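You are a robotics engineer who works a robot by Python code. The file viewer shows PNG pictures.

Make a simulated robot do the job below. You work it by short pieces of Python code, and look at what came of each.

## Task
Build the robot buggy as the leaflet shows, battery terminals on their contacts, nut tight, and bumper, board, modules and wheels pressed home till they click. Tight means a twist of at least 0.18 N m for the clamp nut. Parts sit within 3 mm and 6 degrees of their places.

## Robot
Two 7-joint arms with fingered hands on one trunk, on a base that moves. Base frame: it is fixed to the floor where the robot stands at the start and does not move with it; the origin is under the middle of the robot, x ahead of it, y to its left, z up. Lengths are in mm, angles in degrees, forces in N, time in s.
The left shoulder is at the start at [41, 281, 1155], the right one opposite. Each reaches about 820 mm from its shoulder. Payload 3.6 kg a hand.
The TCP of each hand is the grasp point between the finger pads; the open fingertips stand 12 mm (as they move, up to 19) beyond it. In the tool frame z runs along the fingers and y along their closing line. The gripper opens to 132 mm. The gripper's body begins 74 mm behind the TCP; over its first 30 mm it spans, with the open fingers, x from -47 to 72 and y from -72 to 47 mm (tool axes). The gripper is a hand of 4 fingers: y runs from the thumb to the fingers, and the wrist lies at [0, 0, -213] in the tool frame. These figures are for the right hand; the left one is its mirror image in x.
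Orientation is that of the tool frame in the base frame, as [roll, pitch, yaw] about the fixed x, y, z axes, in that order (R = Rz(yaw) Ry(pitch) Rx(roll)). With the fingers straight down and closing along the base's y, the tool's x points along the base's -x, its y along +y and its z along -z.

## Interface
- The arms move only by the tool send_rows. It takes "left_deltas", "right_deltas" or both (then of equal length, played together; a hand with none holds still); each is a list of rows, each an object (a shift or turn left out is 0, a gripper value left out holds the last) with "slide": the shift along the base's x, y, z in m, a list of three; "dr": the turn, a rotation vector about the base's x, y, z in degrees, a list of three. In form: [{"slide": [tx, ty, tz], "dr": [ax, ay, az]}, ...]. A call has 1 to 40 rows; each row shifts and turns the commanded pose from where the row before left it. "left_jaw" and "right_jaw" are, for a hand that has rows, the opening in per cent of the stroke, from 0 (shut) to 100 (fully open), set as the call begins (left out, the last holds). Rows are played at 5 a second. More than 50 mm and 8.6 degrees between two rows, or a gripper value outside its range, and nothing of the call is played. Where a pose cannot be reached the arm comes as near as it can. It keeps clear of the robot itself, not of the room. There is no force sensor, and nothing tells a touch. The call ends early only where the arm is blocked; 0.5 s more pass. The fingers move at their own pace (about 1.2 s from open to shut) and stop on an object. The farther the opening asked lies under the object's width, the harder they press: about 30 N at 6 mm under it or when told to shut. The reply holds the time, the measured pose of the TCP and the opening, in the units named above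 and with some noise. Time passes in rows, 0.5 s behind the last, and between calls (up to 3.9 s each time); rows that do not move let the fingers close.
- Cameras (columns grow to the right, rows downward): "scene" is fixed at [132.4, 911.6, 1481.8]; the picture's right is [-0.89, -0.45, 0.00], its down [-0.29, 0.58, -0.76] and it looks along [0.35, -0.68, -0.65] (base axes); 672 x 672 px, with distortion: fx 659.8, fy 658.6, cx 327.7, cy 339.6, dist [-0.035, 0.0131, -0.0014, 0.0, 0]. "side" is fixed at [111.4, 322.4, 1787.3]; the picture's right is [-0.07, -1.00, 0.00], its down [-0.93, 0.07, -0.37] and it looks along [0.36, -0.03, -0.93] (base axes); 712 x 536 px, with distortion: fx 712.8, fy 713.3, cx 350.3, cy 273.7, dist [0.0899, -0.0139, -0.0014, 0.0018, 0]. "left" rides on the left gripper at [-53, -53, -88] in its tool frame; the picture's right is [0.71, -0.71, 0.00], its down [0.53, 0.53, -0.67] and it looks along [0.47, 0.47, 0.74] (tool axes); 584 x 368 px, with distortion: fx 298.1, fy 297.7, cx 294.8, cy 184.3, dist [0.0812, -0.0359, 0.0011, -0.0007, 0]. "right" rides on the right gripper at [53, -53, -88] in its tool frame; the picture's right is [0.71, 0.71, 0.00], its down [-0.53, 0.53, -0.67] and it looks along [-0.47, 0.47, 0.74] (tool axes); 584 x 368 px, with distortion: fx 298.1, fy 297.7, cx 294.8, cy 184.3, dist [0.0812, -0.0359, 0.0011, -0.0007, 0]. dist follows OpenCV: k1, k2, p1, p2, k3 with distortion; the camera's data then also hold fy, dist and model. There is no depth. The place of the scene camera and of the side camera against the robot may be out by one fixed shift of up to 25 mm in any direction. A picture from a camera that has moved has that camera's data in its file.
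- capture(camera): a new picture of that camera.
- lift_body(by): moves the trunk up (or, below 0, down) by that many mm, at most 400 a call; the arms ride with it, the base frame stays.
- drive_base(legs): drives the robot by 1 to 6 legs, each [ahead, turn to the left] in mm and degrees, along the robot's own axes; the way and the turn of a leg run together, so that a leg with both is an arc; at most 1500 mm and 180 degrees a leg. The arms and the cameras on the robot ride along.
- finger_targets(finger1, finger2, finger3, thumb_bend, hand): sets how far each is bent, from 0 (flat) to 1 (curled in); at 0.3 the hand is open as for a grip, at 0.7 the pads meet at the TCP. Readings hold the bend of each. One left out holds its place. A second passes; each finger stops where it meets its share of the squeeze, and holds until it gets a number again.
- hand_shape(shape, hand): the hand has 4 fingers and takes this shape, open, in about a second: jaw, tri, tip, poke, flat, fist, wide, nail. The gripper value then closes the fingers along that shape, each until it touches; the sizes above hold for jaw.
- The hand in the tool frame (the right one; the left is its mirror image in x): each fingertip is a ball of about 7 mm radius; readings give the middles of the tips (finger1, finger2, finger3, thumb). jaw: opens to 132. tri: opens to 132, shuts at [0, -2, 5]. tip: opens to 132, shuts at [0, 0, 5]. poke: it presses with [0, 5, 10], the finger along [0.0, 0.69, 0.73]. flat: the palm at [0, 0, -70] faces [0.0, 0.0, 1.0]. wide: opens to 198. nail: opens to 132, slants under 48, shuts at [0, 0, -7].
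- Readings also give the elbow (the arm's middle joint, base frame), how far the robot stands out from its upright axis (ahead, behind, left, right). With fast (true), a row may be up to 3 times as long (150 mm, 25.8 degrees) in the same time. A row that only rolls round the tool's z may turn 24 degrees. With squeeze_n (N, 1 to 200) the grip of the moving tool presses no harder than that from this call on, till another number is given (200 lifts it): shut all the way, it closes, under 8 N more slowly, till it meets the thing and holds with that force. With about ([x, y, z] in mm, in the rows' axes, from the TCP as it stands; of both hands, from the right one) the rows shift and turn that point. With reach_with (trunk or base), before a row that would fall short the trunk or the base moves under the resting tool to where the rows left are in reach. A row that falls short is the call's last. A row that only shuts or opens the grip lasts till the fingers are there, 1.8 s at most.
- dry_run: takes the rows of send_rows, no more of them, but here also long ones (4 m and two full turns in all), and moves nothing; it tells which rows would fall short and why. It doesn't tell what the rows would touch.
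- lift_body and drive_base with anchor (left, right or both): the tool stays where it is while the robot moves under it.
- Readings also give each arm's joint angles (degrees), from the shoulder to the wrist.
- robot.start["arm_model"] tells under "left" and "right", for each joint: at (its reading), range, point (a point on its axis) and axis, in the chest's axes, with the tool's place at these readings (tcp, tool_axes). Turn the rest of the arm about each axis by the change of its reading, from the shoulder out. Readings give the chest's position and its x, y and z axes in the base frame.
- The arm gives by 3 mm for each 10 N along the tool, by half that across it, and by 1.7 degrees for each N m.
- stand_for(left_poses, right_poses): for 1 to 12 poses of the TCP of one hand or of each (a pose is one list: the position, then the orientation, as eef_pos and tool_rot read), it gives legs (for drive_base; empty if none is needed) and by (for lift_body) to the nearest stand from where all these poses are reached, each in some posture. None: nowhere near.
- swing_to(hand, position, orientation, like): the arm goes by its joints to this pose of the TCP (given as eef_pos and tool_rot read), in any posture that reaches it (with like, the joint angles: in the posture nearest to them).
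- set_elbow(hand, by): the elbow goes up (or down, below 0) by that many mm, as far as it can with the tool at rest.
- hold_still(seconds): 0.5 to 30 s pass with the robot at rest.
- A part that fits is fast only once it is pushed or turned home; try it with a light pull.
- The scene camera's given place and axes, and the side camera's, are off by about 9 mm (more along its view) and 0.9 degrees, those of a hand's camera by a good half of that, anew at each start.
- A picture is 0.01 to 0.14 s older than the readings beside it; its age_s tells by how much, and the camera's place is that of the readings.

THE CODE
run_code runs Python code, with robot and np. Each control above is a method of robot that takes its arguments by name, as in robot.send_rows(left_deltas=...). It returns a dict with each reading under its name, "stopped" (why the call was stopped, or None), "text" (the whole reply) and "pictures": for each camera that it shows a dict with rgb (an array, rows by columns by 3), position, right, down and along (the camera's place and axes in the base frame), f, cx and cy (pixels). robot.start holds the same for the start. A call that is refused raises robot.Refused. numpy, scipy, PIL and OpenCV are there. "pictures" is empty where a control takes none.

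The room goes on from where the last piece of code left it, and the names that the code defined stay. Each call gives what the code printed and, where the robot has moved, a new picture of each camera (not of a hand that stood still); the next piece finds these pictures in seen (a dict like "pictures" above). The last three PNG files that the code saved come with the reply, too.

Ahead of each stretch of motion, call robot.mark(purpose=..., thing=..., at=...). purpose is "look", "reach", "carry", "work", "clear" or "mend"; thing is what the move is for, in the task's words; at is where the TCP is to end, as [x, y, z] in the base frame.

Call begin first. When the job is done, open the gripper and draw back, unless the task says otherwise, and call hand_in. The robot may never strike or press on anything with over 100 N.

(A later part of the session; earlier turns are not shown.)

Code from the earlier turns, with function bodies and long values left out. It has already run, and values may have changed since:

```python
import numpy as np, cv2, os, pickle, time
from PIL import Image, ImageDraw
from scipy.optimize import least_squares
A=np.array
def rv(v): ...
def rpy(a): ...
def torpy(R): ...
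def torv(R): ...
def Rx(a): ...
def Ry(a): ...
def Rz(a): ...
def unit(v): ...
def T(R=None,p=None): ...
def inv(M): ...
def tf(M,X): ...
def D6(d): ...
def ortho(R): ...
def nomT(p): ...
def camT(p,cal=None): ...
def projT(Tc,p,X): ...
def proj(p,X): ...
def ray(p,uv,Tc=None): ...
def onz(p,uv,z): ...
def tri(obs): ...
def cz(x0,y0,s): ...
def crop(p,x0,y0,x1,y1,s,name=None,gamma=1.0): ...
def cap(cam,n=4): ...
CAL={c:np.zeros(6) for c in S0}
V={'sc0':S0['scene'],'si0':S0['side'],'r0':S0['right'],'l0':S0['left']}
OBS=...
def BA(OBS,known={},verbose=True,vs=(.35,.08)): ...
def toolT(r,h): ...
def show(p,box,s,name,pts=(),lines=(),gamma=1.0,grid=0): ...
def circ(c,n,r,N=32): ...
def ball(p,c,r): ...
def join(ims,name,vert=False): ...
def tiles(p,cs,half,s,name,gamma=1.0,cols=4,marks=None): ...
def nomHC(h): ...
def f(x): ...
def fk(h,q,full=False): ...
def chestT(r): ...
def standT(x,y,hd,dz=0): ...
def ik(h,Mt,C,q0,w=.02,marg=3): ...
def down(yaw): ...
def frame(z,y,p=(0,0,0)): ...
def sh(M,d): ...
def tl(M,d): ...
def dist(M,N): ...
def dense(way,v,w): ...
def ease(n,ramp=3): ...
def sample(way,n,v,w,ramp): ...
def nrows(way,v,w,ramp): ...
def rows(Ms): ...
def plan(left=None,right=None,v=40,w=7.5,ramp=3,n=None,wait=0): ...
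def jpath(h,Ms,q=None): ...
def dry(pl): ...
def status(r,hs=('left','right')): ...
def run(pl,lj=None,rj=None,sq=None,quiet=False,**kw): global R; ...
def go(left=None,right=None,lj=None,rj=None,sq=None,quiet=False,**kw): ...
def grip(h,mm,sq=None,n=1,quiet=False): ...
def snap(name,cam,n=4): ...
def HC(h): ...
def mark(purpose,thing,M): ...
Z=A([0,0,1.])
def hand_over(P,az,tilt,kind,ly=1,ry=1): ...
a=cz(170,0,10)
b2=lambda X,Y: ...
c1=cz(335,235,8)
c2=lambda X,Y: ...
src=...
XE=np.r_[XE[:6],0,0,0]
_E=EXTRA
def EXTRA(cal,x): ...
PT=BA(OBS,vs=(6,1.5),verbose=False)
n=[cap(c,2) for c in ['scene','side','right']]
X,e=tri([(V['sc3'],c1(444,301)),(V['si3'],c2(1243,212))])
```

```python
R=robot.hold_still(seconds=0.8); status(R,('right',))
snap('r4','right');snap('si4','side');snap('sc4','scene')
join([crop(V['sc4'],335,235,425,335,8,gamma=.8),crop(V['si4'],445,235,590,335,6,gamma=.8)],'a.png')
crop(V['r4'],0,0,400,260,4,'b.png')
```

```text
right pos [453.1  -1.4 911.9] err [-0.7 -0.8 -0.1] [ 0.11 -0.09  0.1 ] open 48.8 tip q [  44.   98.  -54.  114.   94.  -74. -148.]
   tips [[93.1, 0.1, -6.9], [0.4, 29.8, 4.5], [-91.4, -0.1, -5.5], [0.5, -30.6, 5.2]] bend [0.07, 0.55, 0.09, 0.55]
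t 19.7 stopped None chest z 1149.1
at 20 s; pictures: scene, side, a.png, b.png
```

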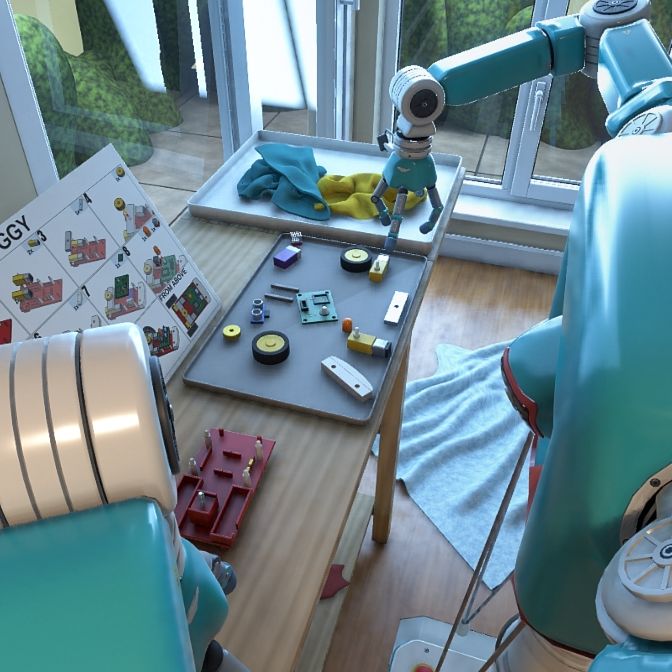

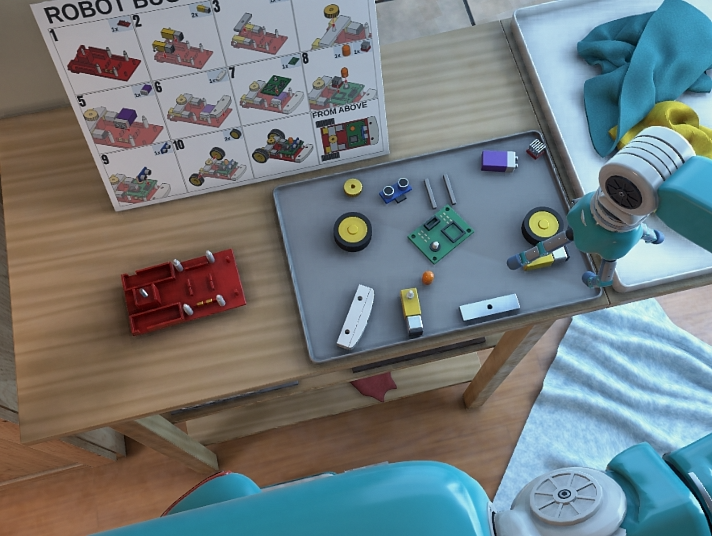

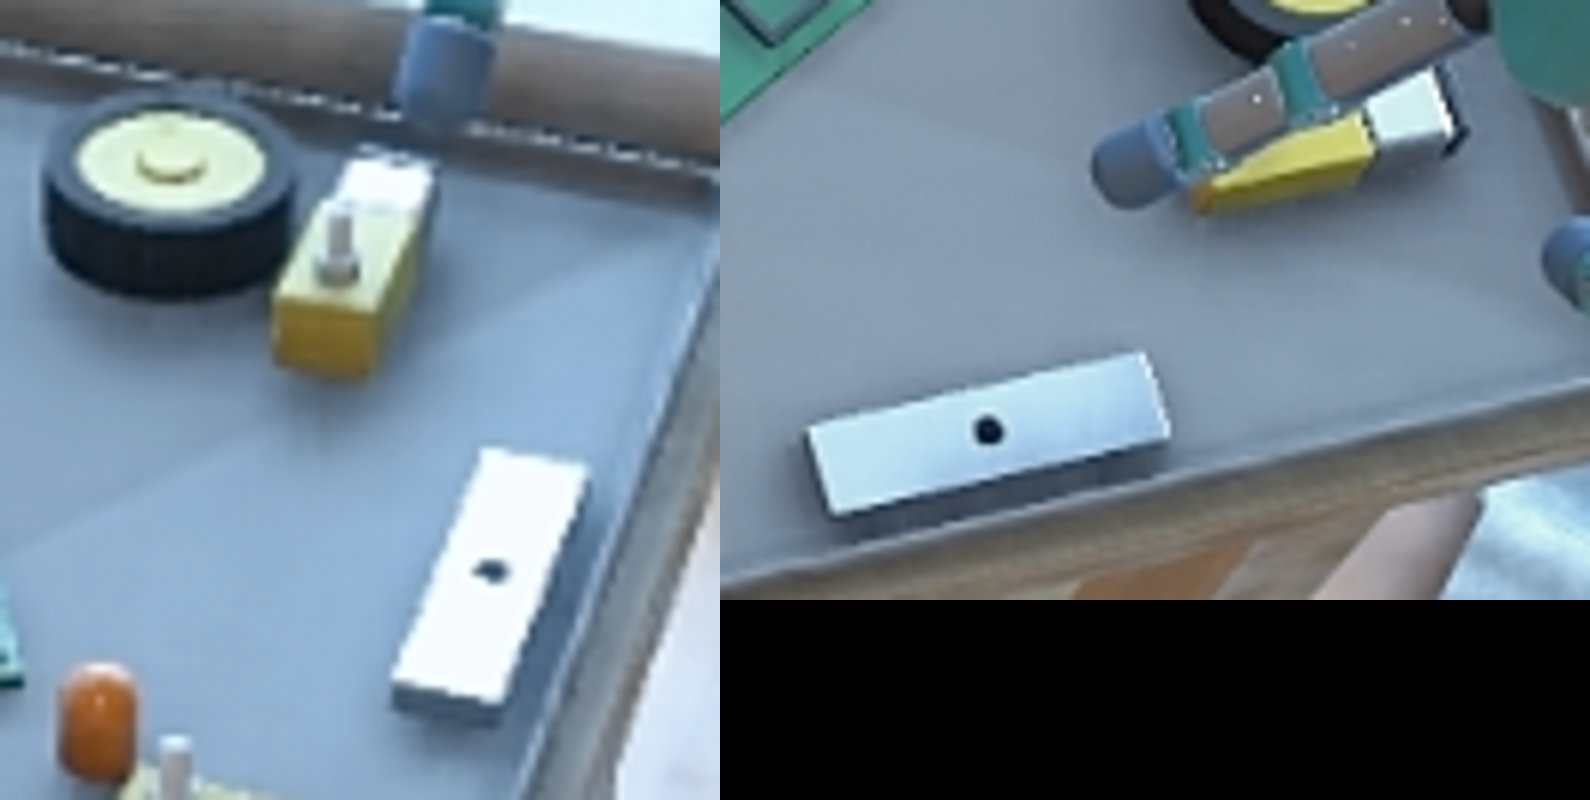

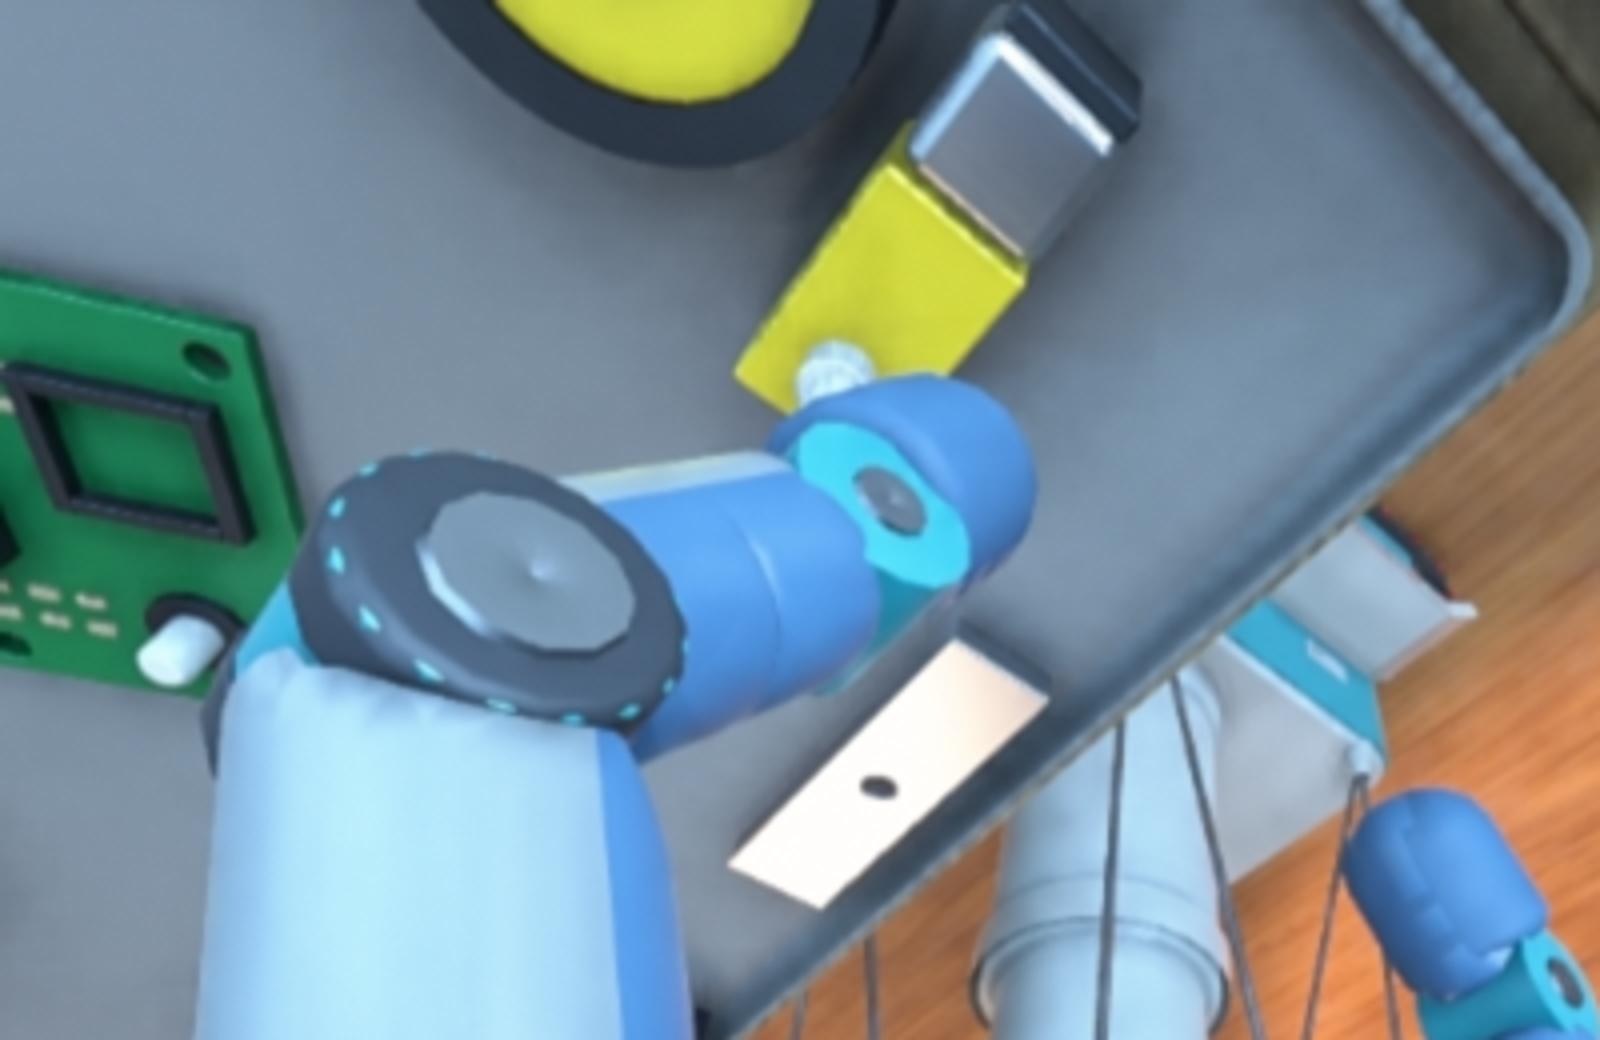

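```python
for k in ['n2a','n2b','n2c','n2d','n2e','n2f']: OBS.pop(k)
OBS.update({
'n2a':{'r4':a(138,938),'sc4':c1(272,297)},
'n2b':{'sc4':c1(375,315),'si4':c2(1214,186)},
'n2d':{'r4':a(880,710),'si4':c2(1375,152),'sc4':c1(420,222)},
'n2e':{'r4':a(800,92),'si4':c2(1432,66),'sc4':c1(354,157)},
'n2f':{'r4':a(1090,355),'si4':c2(1457,127),'sc4':c1(433,168)},
})
for k in ['bar','barA','barB','barC','barD','bB']: OBS[k]['r4']=OBS[k].pop('r3')
print(np.abs(V['r4']['rgb'].astype(int)-V['r3']['rgb']).max())
PT=BA(OBS,vs=(.7,.1),verbose=False); print(CAL,XE)
for k in ['n2a','n2b','n2d','n2e','n2f','barA','barB','barC','barD','bar','bB','w2','chFR']: print(k,PT[k],{v:(proj(V[v],PT[k])[0]-uv).round(1).tolist() for v,uv in OBS[k].items()})
p=V['r4']; z=PT['n2d'][2]
print(onz(p,[a(138,938),a(530,412),a(880,710),a(680,942),a(400,950)],z))
print('wheel',onz(p,[a(60,420),a(300,330),a(450,160),a(490,10)],PT['w2'][2]-1.5))
```

```text
83
{'scene': array([-11.03,   8.34,  -3.58,  -0.06,   0.52,   0.46]), 'side': array([ 1.87, -2.09,  9.17, -0.39, -0.27,  0.65]), 'right': array([-3.17,  0.7 ,  3.52, -0.59,  0.28,  0.15]), 'left': array([ 5.41, -1.88, -8.49, -0.14,  0.11,  0.41])} [ 67.21 -19.52   6.73  57.34 -45.47   7.17  -2.93   2.43  -0.35]
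n2a [490.5   52.64 836.3 ] {'r4': [-0.1, -0.0], 'sc4': [0.3, 0.0]}
n2b [469.3   49.48 836.61] {'sc4': [-0.4, -0.2], 'si4': [0.1, 0.4]}
n2d [474.    10.94 836.41] {'r4': [-0.1, -0.1], 'si4': [0.1, 0.8], 'sc4': [-0.0, -0.4]}
n2e [496.78  -6.08 835.95] {'r4': [0.2, 0.0], 'si4': [-0.4, -0.5], 'sc4': [-0.0, 0.0]}
n2f [479.91  -9.32 836.14] {'r4': [0.1, 0.0], 'si4': [-0.0, 0.1], 'sc4': [-0.4, -0.0]}
barA [434.    70.05 825.75] {'sc3': [0.6, -0.0], 'si3': [-0.2, 0.3], 'r0': [-0.4, 0.0], 'r4': [-0.2, -0.0]}
barB [412.62  66.73 825.91] {'sc3': [-0.0, 0.3], 'si3': [0.1, 0.1], 'r0': [-0.3, 0.1], 'r4': [-0.0, 0.1]}
barC [399.87 147.7  826.26] {'sc3': [0.0, -0.3], 'si3': [-0.2, -0.2], 'r0': [0.2, -0.2], 'r4': [-0.0, -0.1]}
barD [421.46 151.2  825.66] {'sc3': [0.2, 0.1], 'si3': [-0.6, -0.1], 'r0': [-0.7, 0.2], 'r4': [0.3, 0.1]}
bar [417.44 108.76 826.23] {'si0': [-0.1, 0.1], 'sc0': [0.0, -0.1], 'r0': [-0.0, 0.1], 'r4': [0.0, -0.0]}
bB [537.78 120.49 822.42] {'si0': [0.3, 0.0], 'sc0': [0.2, 0.3], 'r0': [0.1, 0.1], 'r4': [-0.1, -0.0]}
w2 [531.82  15.75 838.78] {'si0': [0.2, -0.1], 'sc0': [-0.2, -0.1], 'r0': [0.2, -0.1]}
chFR [448.99 448.54 829.93] {'sc0': [-0.3, -0.2], 'r0': [0.3, -0.3], 'r2': [-0.2, 0.3], 'si2': [0.2, 0.6]}
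[[490.48  52.56 836.41]
 [495.44  14.29 836.41]
 [473.92  10.9  836.41]
 [471.52  28.89 836.41]
 [480.98  41.63 836.41]]
wheel [[509.56  32.52 837.28]
 [504.89  19.93 837.28]
 [505.18   8.54 837.28]
 [508.     2.45 837.28]]
at 20 s; pictures: none, as the robot has not moved
```

```python
p=V['r4']
print('grey rim top',onz(p,[[340,0],[360,25],[385,52]],828), onz(V['si4'],[[555,160],[575,210],[600,280]],828))
print('white tray corner',tri([(p,A([440,38])),(V['si4'],A([620,289]))]))
for z in (816,835,845): print(z,onz(V['si4'],[[560,140],[580,200],[610,280]],z)[:,:2].ravel(),onz(V['sc4'],[[300,222],[350,230],[425,243]],z)[:,:2].ravel())
crop(V['sc4'],330,200,470,300,8,'a.png',gamma=.8); crop(V['si2'],540,170,660,320,7,'b.png',gamma=.8); crop(p,320,0,584,110,5,'c.png',gamma=.8)
```

```text
grey rim top [[471.21 -40.81 828.  ]
 [455.62 -42.84 828.  ]
 [435.58 -46.64 828.  ]] [[638.1  -22.58 828.  ]
 [553.38 -36.46 828.  ]
 [442.74 -49.98 828.  ]]
white tray corner (array([425.96, -71.14, 832.57]), array([ 0.34, -0.02, -0.97, -0.08]))
816 [678.39 -40.46 574.46 -51.26 445.68 -68.44] [ 691.88  -73.26  590.94  -89.17  444.93 -108.88]
835 [667.31 -33.35 565.43 -43.94 439.19 -60.77] [675.99 -44.63 577.95 -60.08 436.13 -79.23]
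845 [661.48 -29.61 560.68 -40.09 435.77 -56.74] [667.63 -29.57 571.12 -44.78 431.5  -63.62]
at 20 s; pictures: a.png, b.png, c.png
```

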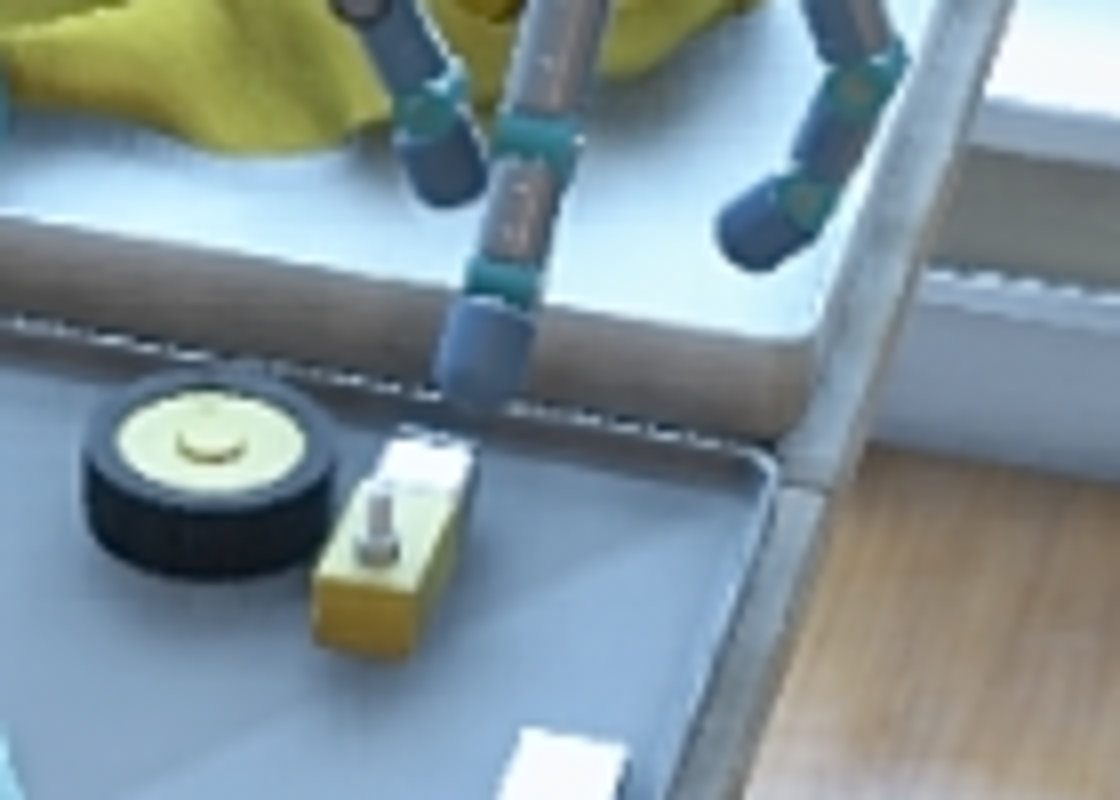

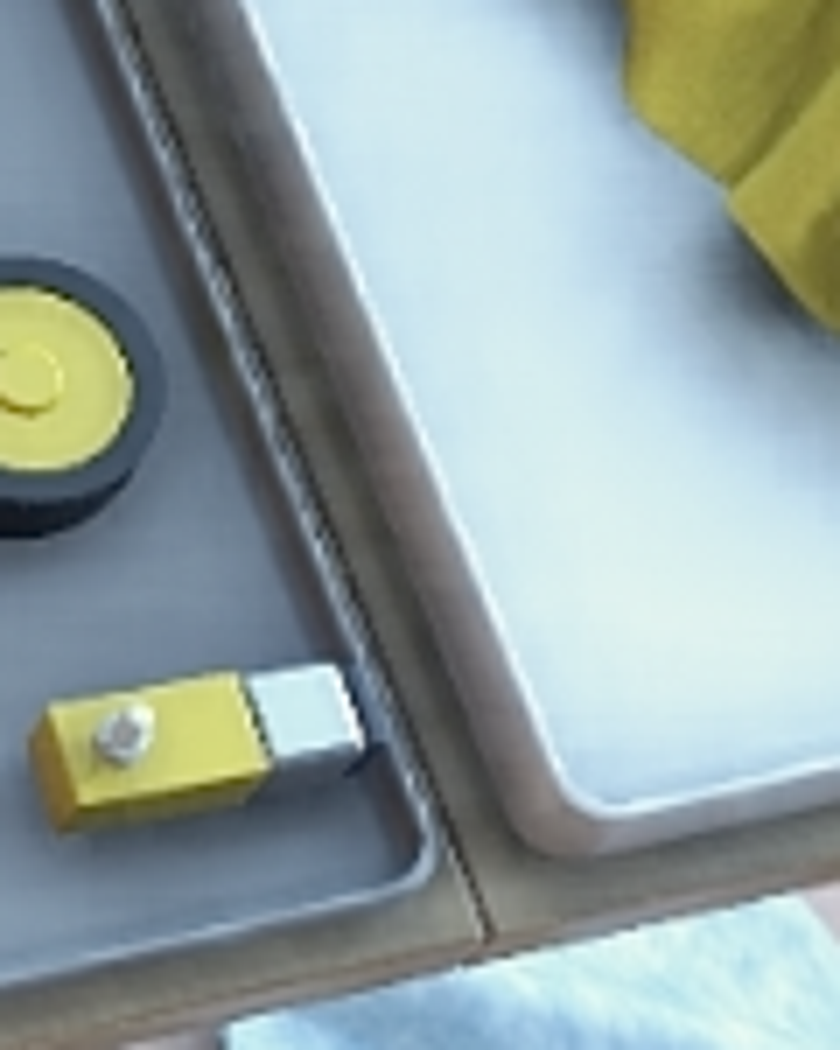

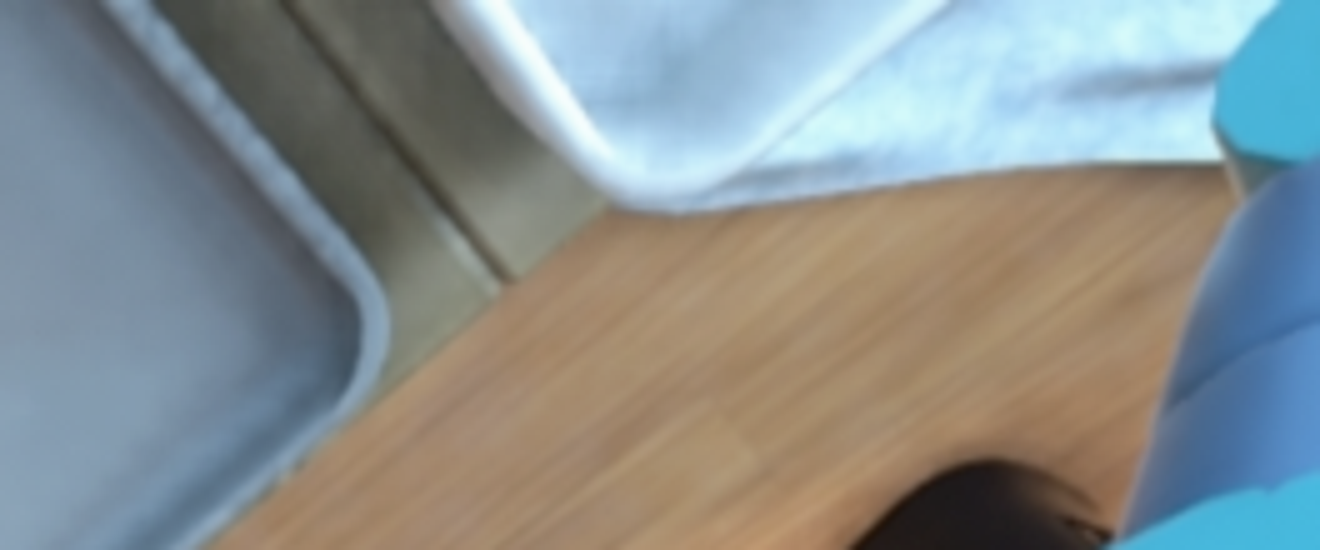

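```python
L2=Rz(-82.9)[:,0]; U2=np.cross(L2,Z)
M2=T(np.stack([L2,U2,np.cross(L2,U2)],1))
pc=A([479.9,51.05,829.5])+13*L2+1.2*U2
zt=-Z*np.cos(np.radians(5))+L2*np.sin(np.radians(5))
G2=frame(zt,U2,pc-4.5*zt); print(tf(G2,[[93,0,-7],[-91,0,-5.5]]))
mark('reach','motor',G2)
go(right=[sh(G2,[0,0,45]),G2],rj=31,v=18)
snap('r5','right');snap('sc5','scene')
p=V['r5']; tips=tf(toolT(R,'right'),R['right_fingertips'])
show(p,(100,40,480,340),3.5,'a.png',pts=[PT[k] for k in ['n2a','n2b','n2d','n2e','n2f']],lines=[ball(p,t,7) for t in tips[[1,3]]])
show(V['sc5'],(330,200,450,320),8,'b.png',lines=[ball(V['sc5'],t,7) for t in tips])
```

```text
[[491.64 -52.94 849.06]
 [469.   128.82 831.53]]
right pos [480.1  37.8 833.4] err [-0.17 -0.59 -0.58] [ 0.09  0.11 -0.21] open 29.4 tip q [  44.   81.  -59.  109.   77.  -77. -139.]
   tips [[94.6, 0.4, -7.5], [0.1, 22.2, 5.5], [-95.6, 0.1, -7.2], [0.6, -21.7, 4.9]] bend [0.07, 0.61, 0.06, 0.61]
t 21.8 stopped None chest z 1149.1
at 22 s; pictures: scene, right, side, a.png, b.png
```

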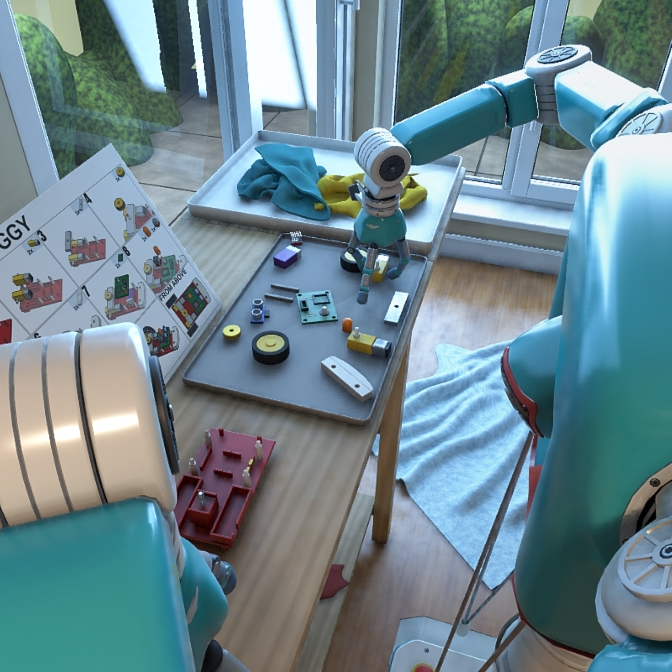

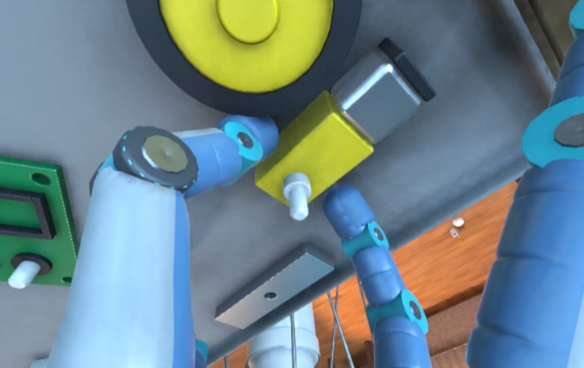

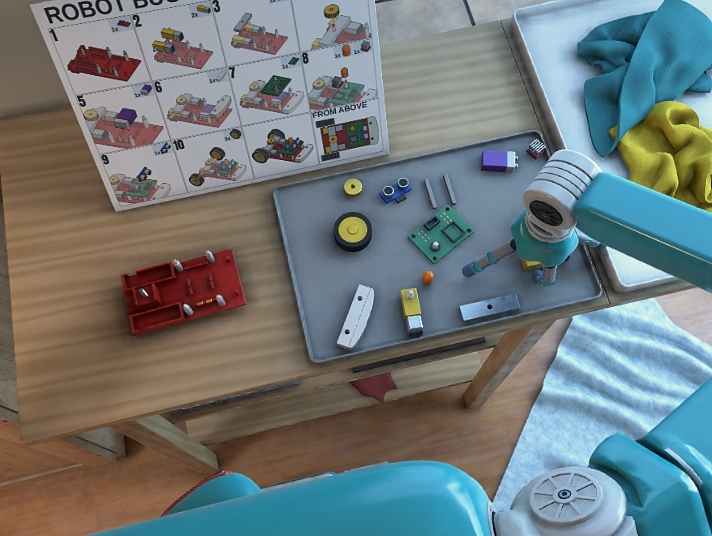

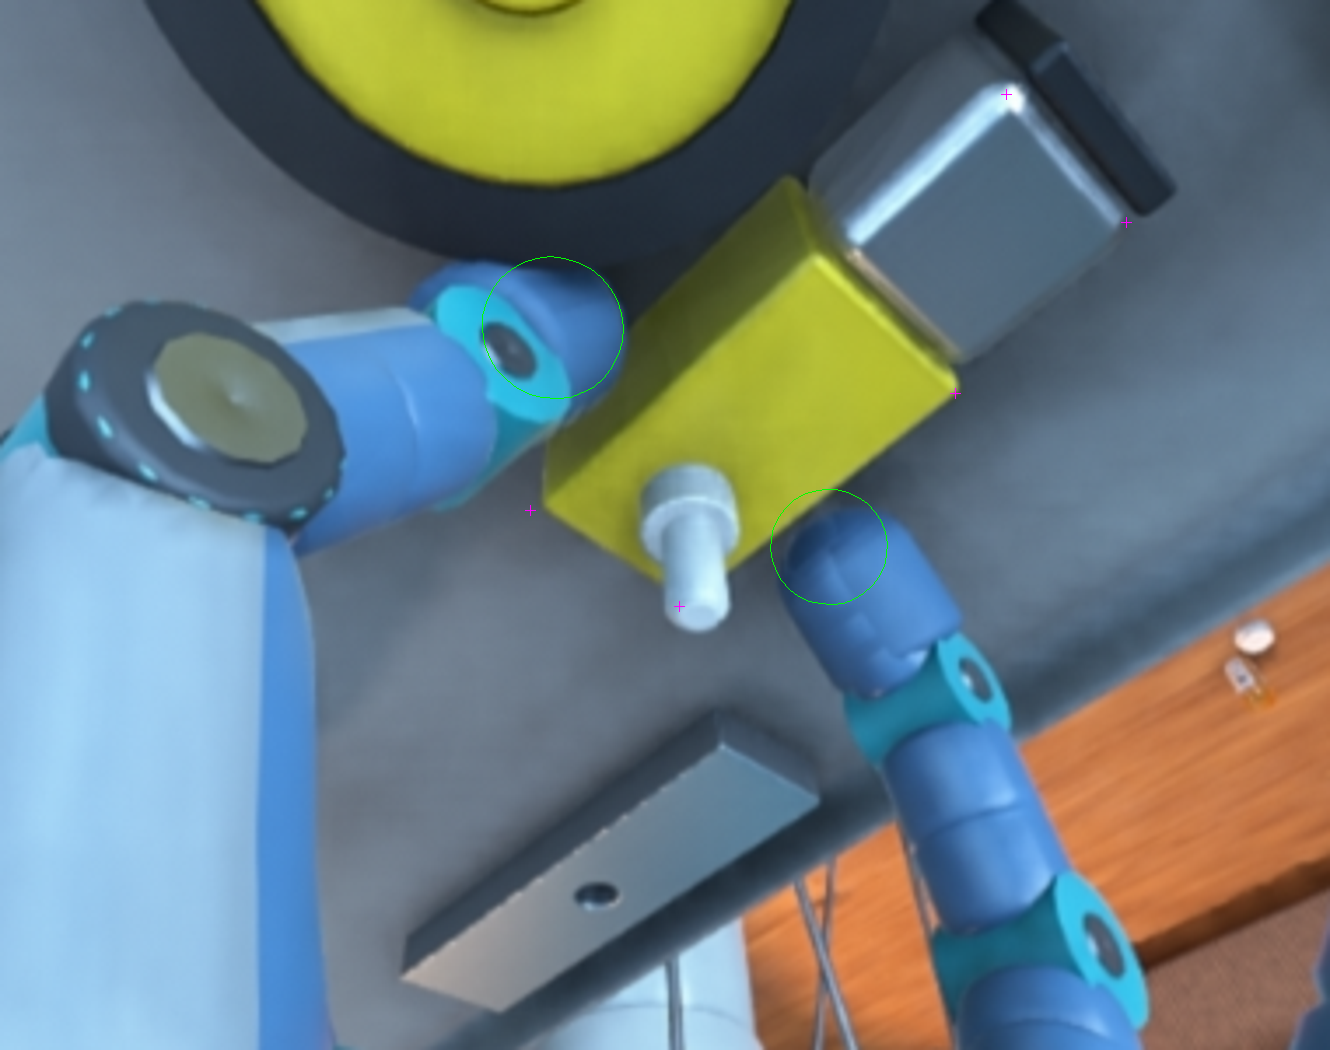

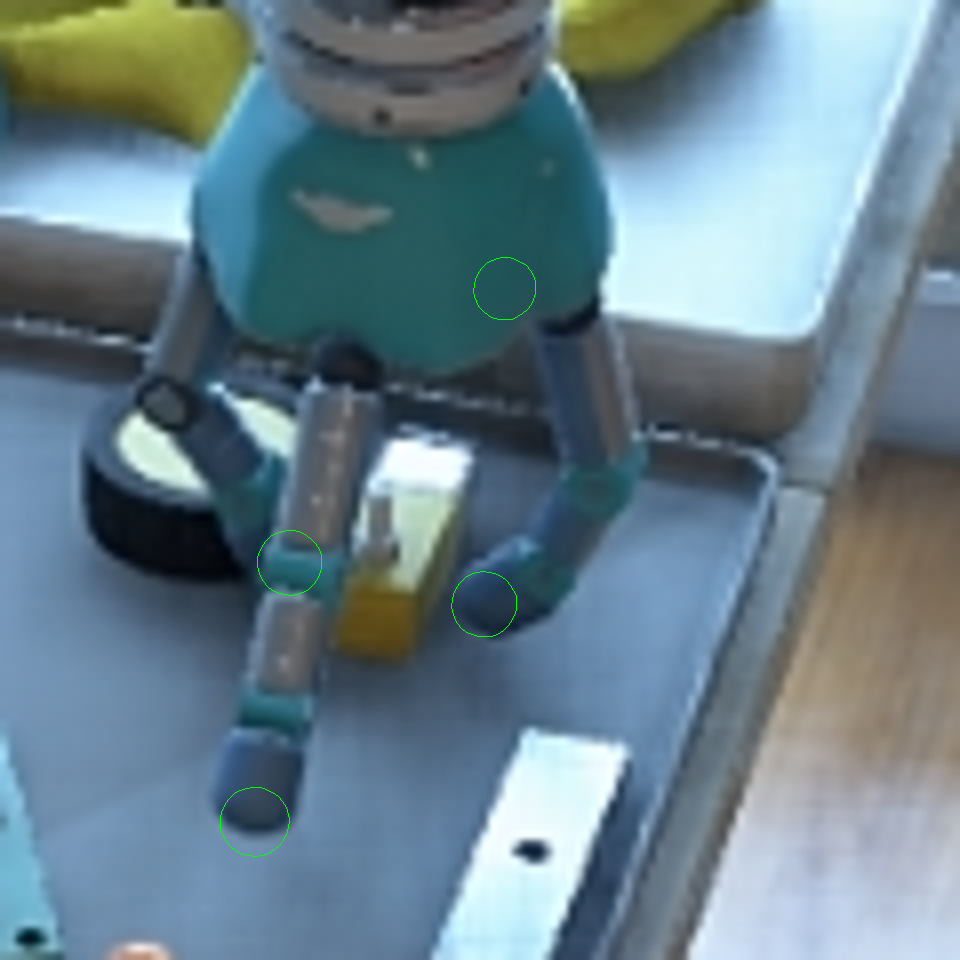

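```python
grip('right',0,sq=18)
snap('r6','right')
mark('carry','motor',[430,380,960])
go(right=sh(G2,[0,3,35]),v=14)
snap('r7','right')
join([crop(V['r6'],200,10,460,250,3),crop(V['r7'],200,10,460,250,3)],'a.png')
```

```text
right pos [480.2  37.6 833.6] err [-0.07 -0.79 -0.38] [ 0.09  0.11 -0.21] open 16.0 tip q [  44.   81.  -59.  109.   78.  -77. -139.]
   tips [[87.3, -0.1, -2.1], [0.0, 15.5, 4.1], [-87.0, 0.0, -2.4], [0.0, -13.8, 5.4]] bend [0.15, 0.65, 0.15, 0.65]
t 23.1 stopped None chest z 1149.1
right pos [480.8  41.2 869.2] err [ 0.53 -0.19  0.22] [ 0.1   0.01 -0.2 ] open 16.0 tip q [  47.   83.  -56.  112.   81.  -81. -138.]
   tips [[83.0, -0.2, 0.8], [0.0, 15.5, 4.1], [-75.7, 0.2, 3.9], [0.0, -13.8, 5.4]] bend [0.19, 0.65, 0.27, 0.65]
t 24.3 stopped None chest z 1149.1
at 24 s; pictures: scene, right, side, a.png
```

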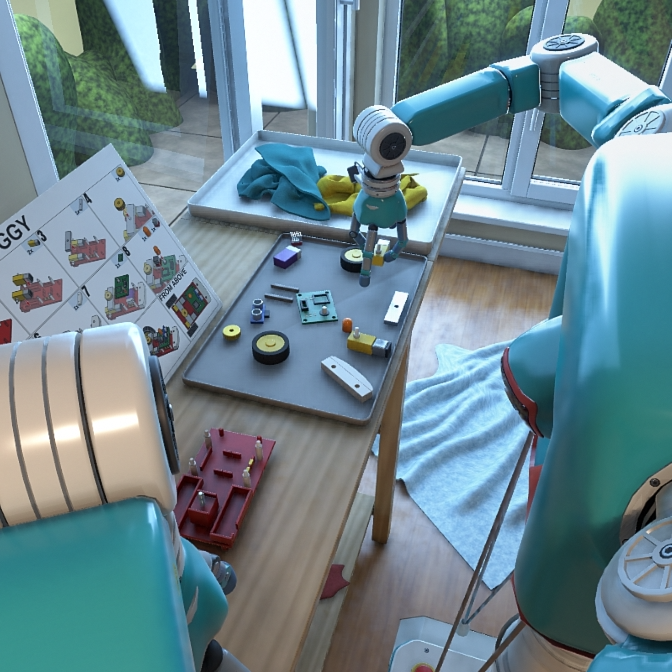

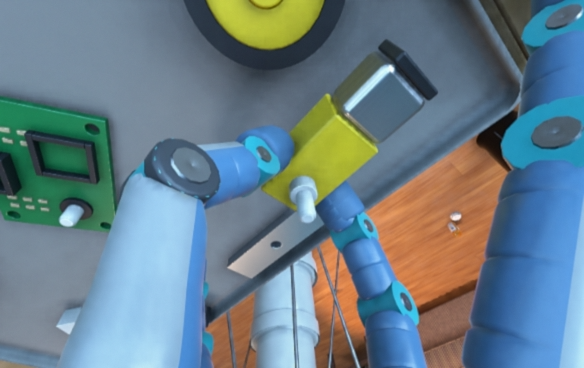

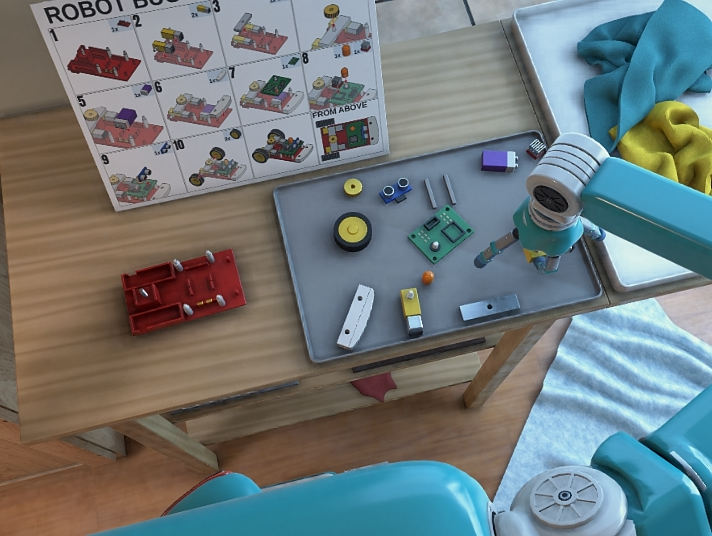

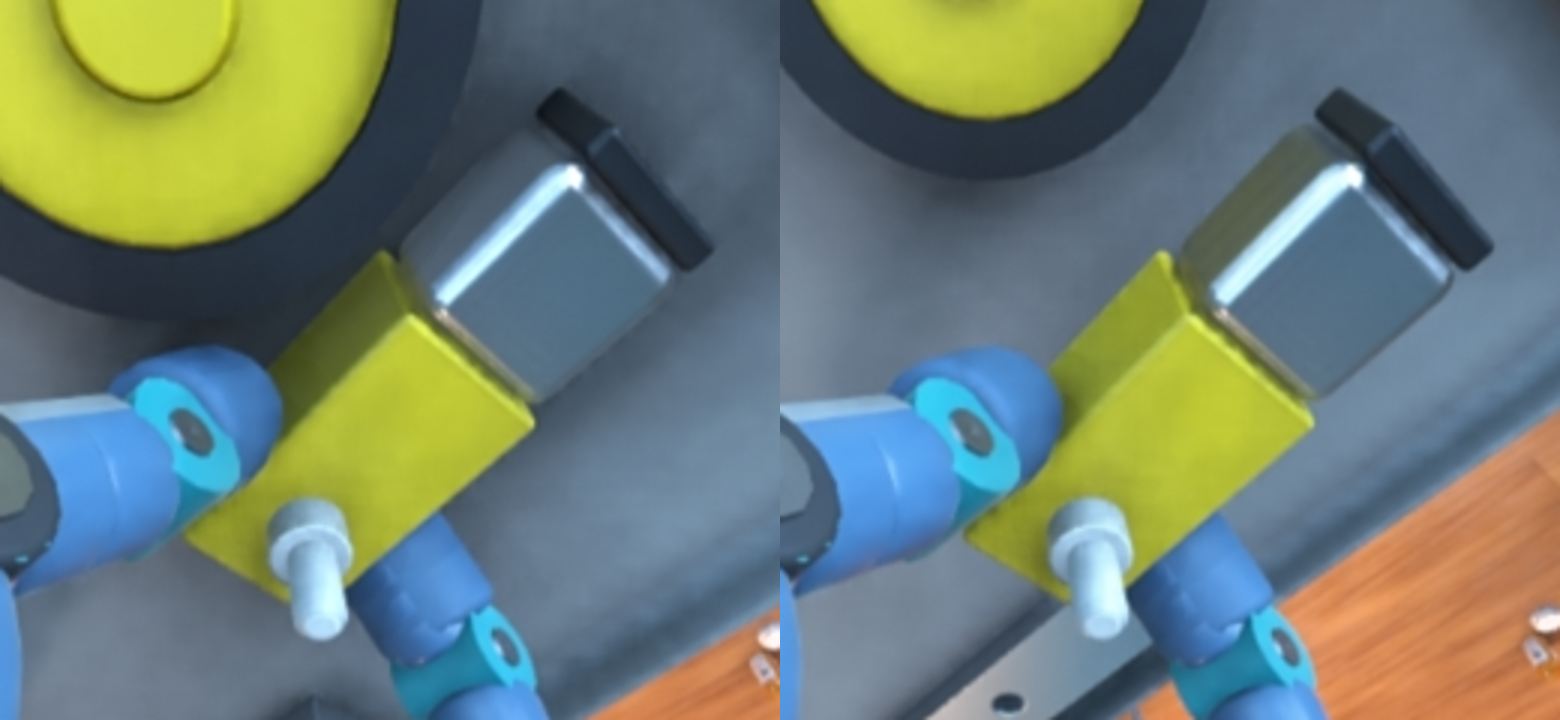

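```python
lib5=r'''
from scipy.ndimage import map_coordinates, gaussian_filter
def box(x0,x1,y0,y1,z0,z1,edges=True): return ('box',A([x0,y0,z0],float),A([x1,y1,z1],float),edges)
def cyl(c0,c1,r,edges=True): return ('cyl',A(c0,float),A(c1,float),float(r),edges)
def ring(c,n,r): return ('ring',A(c,float),unit(n),float(r))
def seg(a,b): return ('seg',A(a,float),A(b,float))
def hidden(o,P,model,eps=.25):
    D=P-o; hid=np.zeros(len(P),bool)
    for m in model:
        if m[0]=='box':
            with np.errstate(divide='ignore',invalid='ignore'):
                t0=(m[1]+eps-o)/D; t1=(m[2]-eps-o)/D
            tn=np.minimum(t0,t1).max(1); tx=np.maximum(t0,t1).min(1); hid|=(tn<tx)&(tn<1)&(tx>0)
        elif m[0]=='cyl':
            ax=m[2]-m[1]; Ln=np.linalg.norm(ax); ax=ax/Ln; oo=o-m[1]; oa=oo@ax; da=D@ax
            op=oo-oa*ax; dp=D-np.outer(da,ax); a=(dp*dp).sum(1)+1e-12; b=dp@op; c=op@op-(m[3]-eps)**2; disc=b*b-a*c
            s=np.sqrt(np.maximum(disc,0)); tn=(-b-s)/a; tx=(-b+s)/a
            with np.errstate(divide='ignore',invalid='ignore'):
                t0=(eps-oa)/da; t1=(Ln-eps-oa)/da
            tn=np.maximum(tn,np.minimum(t0,t1)); tx=np.minimum(tx,np.maximum(t0,t1)); hid|=(disc>0)&(tn<tx)&(tn<1)&(tx>0)
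    return hid
def esamp(model,o,step,ns=None):
    P=[];Dv=[];N=[]; it=iter(ns) if ns is not None else None
    def cnt(L):
        n=next(it) if it is not None else max(2,int(L/step)); N.append(n); return n
    def line(a,b):
        n=cnt(np.linalg.norm(b-a)); t=(np.arange(n)+1)/(n+1); P.append(a+np.outer(t,b-a)); Dv.append(np.tile(unit(b-a),(n,1)))
    def circle(c,ax,r):
        n=cnt(2*np.pi*r*1.3); a=unit(np.cross(ax,[1,.13,.21])); b=np.cross(ax,a); t=np.arange(n)*2*np.pi/n
        P.append(c+r*(np.outer(np.cos(t),a)+np.outer(np.sin(t),b))); Dv.append(-np.outer(np.sin(t),a)+np.outer(np.cos(t),b))
    for m in model:
        if m[0]=='box' and m[3]:
            for k in range(3):
                i,j=(k+1)%3,(k+2)%3
                for u in(1,2):
                    for w in(1,2):
                        a=m[1].copy(); a[i]=m[u][i]; a[j]=m[w][j]; b=a.copy(); b[k]=m[2][k]; line(a,b)
        elif m[0]=='cyl' and m[4]:
            ax=unit(m[2]-m[1]); circle(m[1],ax,m[3]); circle(m[2],ax,m[3])
            v=o-m[1]; v=v-(v@ax)*ax; d=max(np.linalg.norm(v),m[3]*1.001); v=unit(v); w=np.cross(ax,v); c=m[3]/d; s=np.sqrt(1-c*c)
            for sg in(1,-1): off=m[3]*(c*v+sg*s*w); line(m[1]+off,m[2]+off)
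        elif m[0]=='ring': circle(m[1],m[2],m[3])
        elif m[0]=='seg': line(m[1],m[2])
    return np.vstack(P),np.vstack(Dv),N
def visible(p,Tc,M,model,occ,step):
    o=tf(inv(M),Tc[:3,3]); P,Dv,N=esamp(model,o,step); ok=~hidden(o,P,model); W=tf(M,P)
    for M2,m2 in occ: ok&=~hidden(tf(inv(M2),Tc[:3,3]),tf(inv(M2),W),m2,0.1)
    uv=projT(Tc,p,W); H,Wd=p['rgb'].shape[:2]; q=(W-Tc[:3,3])@Tc[:3,:3]
    ok&=(uv[:,0]>2)&(uv[:,0]<Wd-3)&(uv[:,1]>2)&(uv[:,1]<H-3)&(q[:,2]>10)&(np.hypot(q[:,0],q[:,1])<1.3*q[:,2])
    return P,Dv,N,ok,uv
def draw(p,items,box_,s,name=None,occ=(),gamma=.85,Tc=None,pts=(),step=None):
    if Tc is None: Tc=camT(p)
    x0,y0,x1,y1=box_; im=crop(p,x0,y0,x1,y1,s,None,gamma); d=ImageDraw.Draw(im); cols=[(0,255,0),(255,0,255),(255,255,0),(0,255,255)]
    for i,it in enumerate(items):
        M,model=it[:2]; dd=np.linalg.norm(M[:3,3]-Tc[:3,3])
        P,Dv,N,ok,uv=visible(p,Tc,M,model,list(occ)+[j[:2] for j in items if j is not it and len(j)<3],step or max(dd/p['f']*5/s,.1))
        for u,v in uv[ok]: X,Y=(u+.5-x0)*s,(v+.5-y0)*s; d.rectangle([X-.6,Y-.6,X+.5,Y+.5],fill=cols[i%4])
    for X in pts:
        u,v=projT(Tc,p,X)[0]; u,v=(u+.5-x0)*s,(v+.5-y0)*s; d.line([(u-5,v),(u+5,v)],fill=(255,0,255)); d.line([(u,v-5),(u,v+5)],fill=(255,0,255))
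    if name: im.save(name)
    return im
def efit(views,make,x0,sig,rng=(5,3,2,1.5),thr=4,verbose=True,mask=None):
    """views: (picture, camera pose, occluders); make(x)->(M,model) or list of them, one per view"""
    x=A(x0,float); x0=x.copy(); sig=A(sig,float)
    def mk(x):
        r=make(x); return r if isinstance(r,list) else [r]*len(views)
    ims=[gaussian_filter(255*(p['rgb']/255.)**.85,(.5,.5,0)) for p,_,_ in views]
    for rg in rng:
        data=[]
        for vi,((p,Tc,occ),im,(M,model)) in enumerate(zip(views,ims,mk(x))):
            step=np.linalg.norm(M[:3,3]-Tc[:3,3])/p['f']*2
            P,Dv,N,ok,uv=visible(p,Tc,M,model,occ,step)
            t=projT(Tc,p,tf(M,P+.2*Dv))-uv; t/=np.linalg.norm(t,axis=1,keepdims=True)+1e-9; n=np.c_[-t[:,1],t[:,0]]
            if mask is not None: ok&=mask(vi,uv,P)
            idx=np.where(ok)[0]; s=np.arange(-rg-.75,rg+.76,.25)
            prof=0
            for k in(-1,0,1):
                Q=uv[idx,None]+s[None,:,None]*n[idx,None]+k*t[idx,None]
                prof=prof+np.stack([map_coordinates(im[...,c],[Q[...,1],Q[...,0]],order=1,mode='nearest') for c in range(3)],-1)/3
            g=np.linalg.norm(prof[:,4:]-prof[:,:-4],axis=2); sc=s[2:-2]; gw=g*np.exp(-.5*(sc/(rg*1.0))**2)[None]
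            pk=np.zeros_like(g,bool); pk[:,1:-1]=(g[:,1:-1]>=g[:,:-2])&(g[:,1:-1]>=g[:,2:]); j=(gw*pk).argmax(1); ar=np.arange(len(idx))
            good=pk[ar,j]&(g[ar,j]>thr); j=j.clip(1,len(sc)-2); a,b,c=g[ar,j-1],g[ar,j],g[ar,j+1]
            off=sc[j]+.25*np.clip(.5*(a-c)/(a-2*b+c-1e-9),-1,1); w=np.sqrt(np.minimum(b/20,1))
            data.append((N,idx[good],(uv[idx]+off[:,None]*n[idx])[good],n[idx][good],w[good],len(idx)))
        def f(x,split=False):
            e=[]
            for (p,Tc,occ),(M,model),(N,idx,q,n,w,_) in zip(views,mk(x),data):
                P=esamp(model,tf(inv(M),Tc[:3,3]),1,N)[0][idx]
                e.append(((projT(Tc,p,tf(M,P))-q)*n).sum(1)*w/.5 if len(idx) else np.zeros(0))
            return e if split else np.concatenate(e+[(x-x0)/sig])
        def rho(z):
            k=len(x); c=max(rg/2.5,.8)**2*1.5; r=np.stack([c*np.log1p(z/c),1/(1+z/c),-1/c/(1+z/c)**2]); r[0,-k:]=z[-k:]; r[1,-k:]=1; r[2,-k:]=0; return r
        r=least_squares(f,x,loss=rho,max_nfev=15,diff_step=None,x_scale=np.minimum(sig,1)); x=r.x
    if verbose:
        print('fit',x,'| n',[(len(d[1]),d[5]) for d in data],'med px',[round(float(np.median(np.abs(e))*.5),2) if len(e) else None for e in f(x,True)])
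    return x
def pfit(obs,M0,sig=(30,30,30,30,30,30),verbose=True):
    """obs: (picture, camera pose, model point, uv)"""
    def f(x):
        M=M0@D6(x); return np.concatenate([(projT(Tc,p,tf(M,X))[0]-uv)/.5 for p,Tc,X,uv in obs]+[x/sig])
    r=least_squares(f,np.zeros(6))
    if verbose: print('pfit',r.x,'res px',r.fun[:-6]*.5)
    return M0@D6(r.x)
def pp(M): return np.r_[M[:3,3],torpy(M[:3,:3])]
'''
open('/workdir/lib.py','a').write(lib5); exec(lib5)
Tc=HC('right')
def onplane(p,uv,Tc,n,c):
    o,d=ray(p,uv,Tc); return o+d[0]*(c-o@A(n))/(d[0]@A(n))
print('open49 thumb',onplane(V['r4'],(135.5,142.5),Tc,[1,0,0],9.5),onplane(V['r4'],(222,124.5),Tc,[1,0,0],6.7),'f2',onplane(V['r4'],(425.5,321),Tc,[1,0,0],7.2),onplane(V['r4'],(391,245),Tc,[1,0,0],6.7))
print('open29 thumb',onplane(V['r5'],(167.5,154),Tc,[1,0,0],9.5),onplane(V['r5'],(245.5,139),Tc,[1,0,0],6.7),'f2',onplane(V['r5'],(414.5,309),Tc,[1,0,0],7.2),onplane(V['r5'],(378.5,233.5),Tc,[1,0,0],6.7))
print('open16 thumb',onplane(V['r6'],(191,167),Tc,[1,0,0],9.5),onplane(V['r6'],(263,153.5),Tc,[1,0,0],6.7),'f2',onplane(V['r6'],(406,302),Tc,[1,0,0],7.2),onplane(V['r6'],(369,225),Tc,[1,0,0],6.7))
print('curl1.0',onplane(V['r2'],(364,207),Tc,[0,1,0],-7.2),onplane(V['r2'],(283,241),Tc,[0,1,0],-6.7),onplane(V['r2'],(262,305),Tc,[0,1,0],0))
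print('curl.89',onplane(V['r1'],(369,201.4),Tc,[0,1,0],-7.2),onplane(V['r1'],(294.3,209),Tc,[0,1,0],-6.7))
def motor(g=39,hy=11,hz=9.4,sx=12,bh=4,sh_=16,rb=4.5,rs=2.7,ce=65):
    return [box(0,g,-hy,hy,-hz,hz),box(g,61,-10.2,10.2,-9,9,False),box(61.3,ce,-9,9,-8,8),cyl([sx,0,hz],[sx,0,hz+bh],rb),cyl([sx,0,hz+bh],[sx,0,hz+sh_],rs)]
a=cz(200,10,3); p=V['r6']
M0=inv(G2)@frame(Z,-U2,[479.9,51.05,827])
Mh=pfit([(p,Tc,X,a(*uv)) for X,uv in [([39,11,9.4],(414,314)),([39,-11,9.4],(536,422)),([0,11,9.4],(187,537)),([39,11,-9.4],(384,249)),([65,-9,8],(714,248)),([65,9,8],(610,124)),([65,9,-8],(557,88))]],M0,[3,3,3,4,4,4])
print(pp(Mh)); draw(p,[(Mh,motor())],(240,25,450,235),6,'a.png',Tc=Tc)
```

```text
open49 thumb [  9.5  -51.17 -43.56] [  6.7  -37.18 -18.1 ] f2 [  7.2   50.76 -41.54] [  6.7   43.2  -14.66]
open29 thumb [  9.5  -46.03 -41.85] [  6.7  -29.7  -16.82] f2 [  7.2   45.09 -39.45] [  6.7   35.18 -13.47]
open16 thumb [  9.5  -41.37 -41.52] [  6.7  -23.34 -17.4 ] f2 [  7.2   40.25 -38.8 ] [  6.7   29.26 -12.74]
curl1.0 [ 25.15  -7.2  -39.79] [ -1.96  -6.7  -34.53] [-17.34   0.   -45.22]
curl.89 [ 26.67  -7.2  -39.08] [  2.59  -6.7  -25.3 ]
pfit [-2.16 -5.85 -0.65 -0.49  2.1   2.94] res px [-1.26 -0.04 -0.37  0.51  0.49 -0.22 -0.97  0.79 -0.86 -2.    1.4   0.54  1.35  0.51]
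[-15.38   4.65   6.32 179.82  -7.1   -2.95]
at 24 s; pictures: a.png
```

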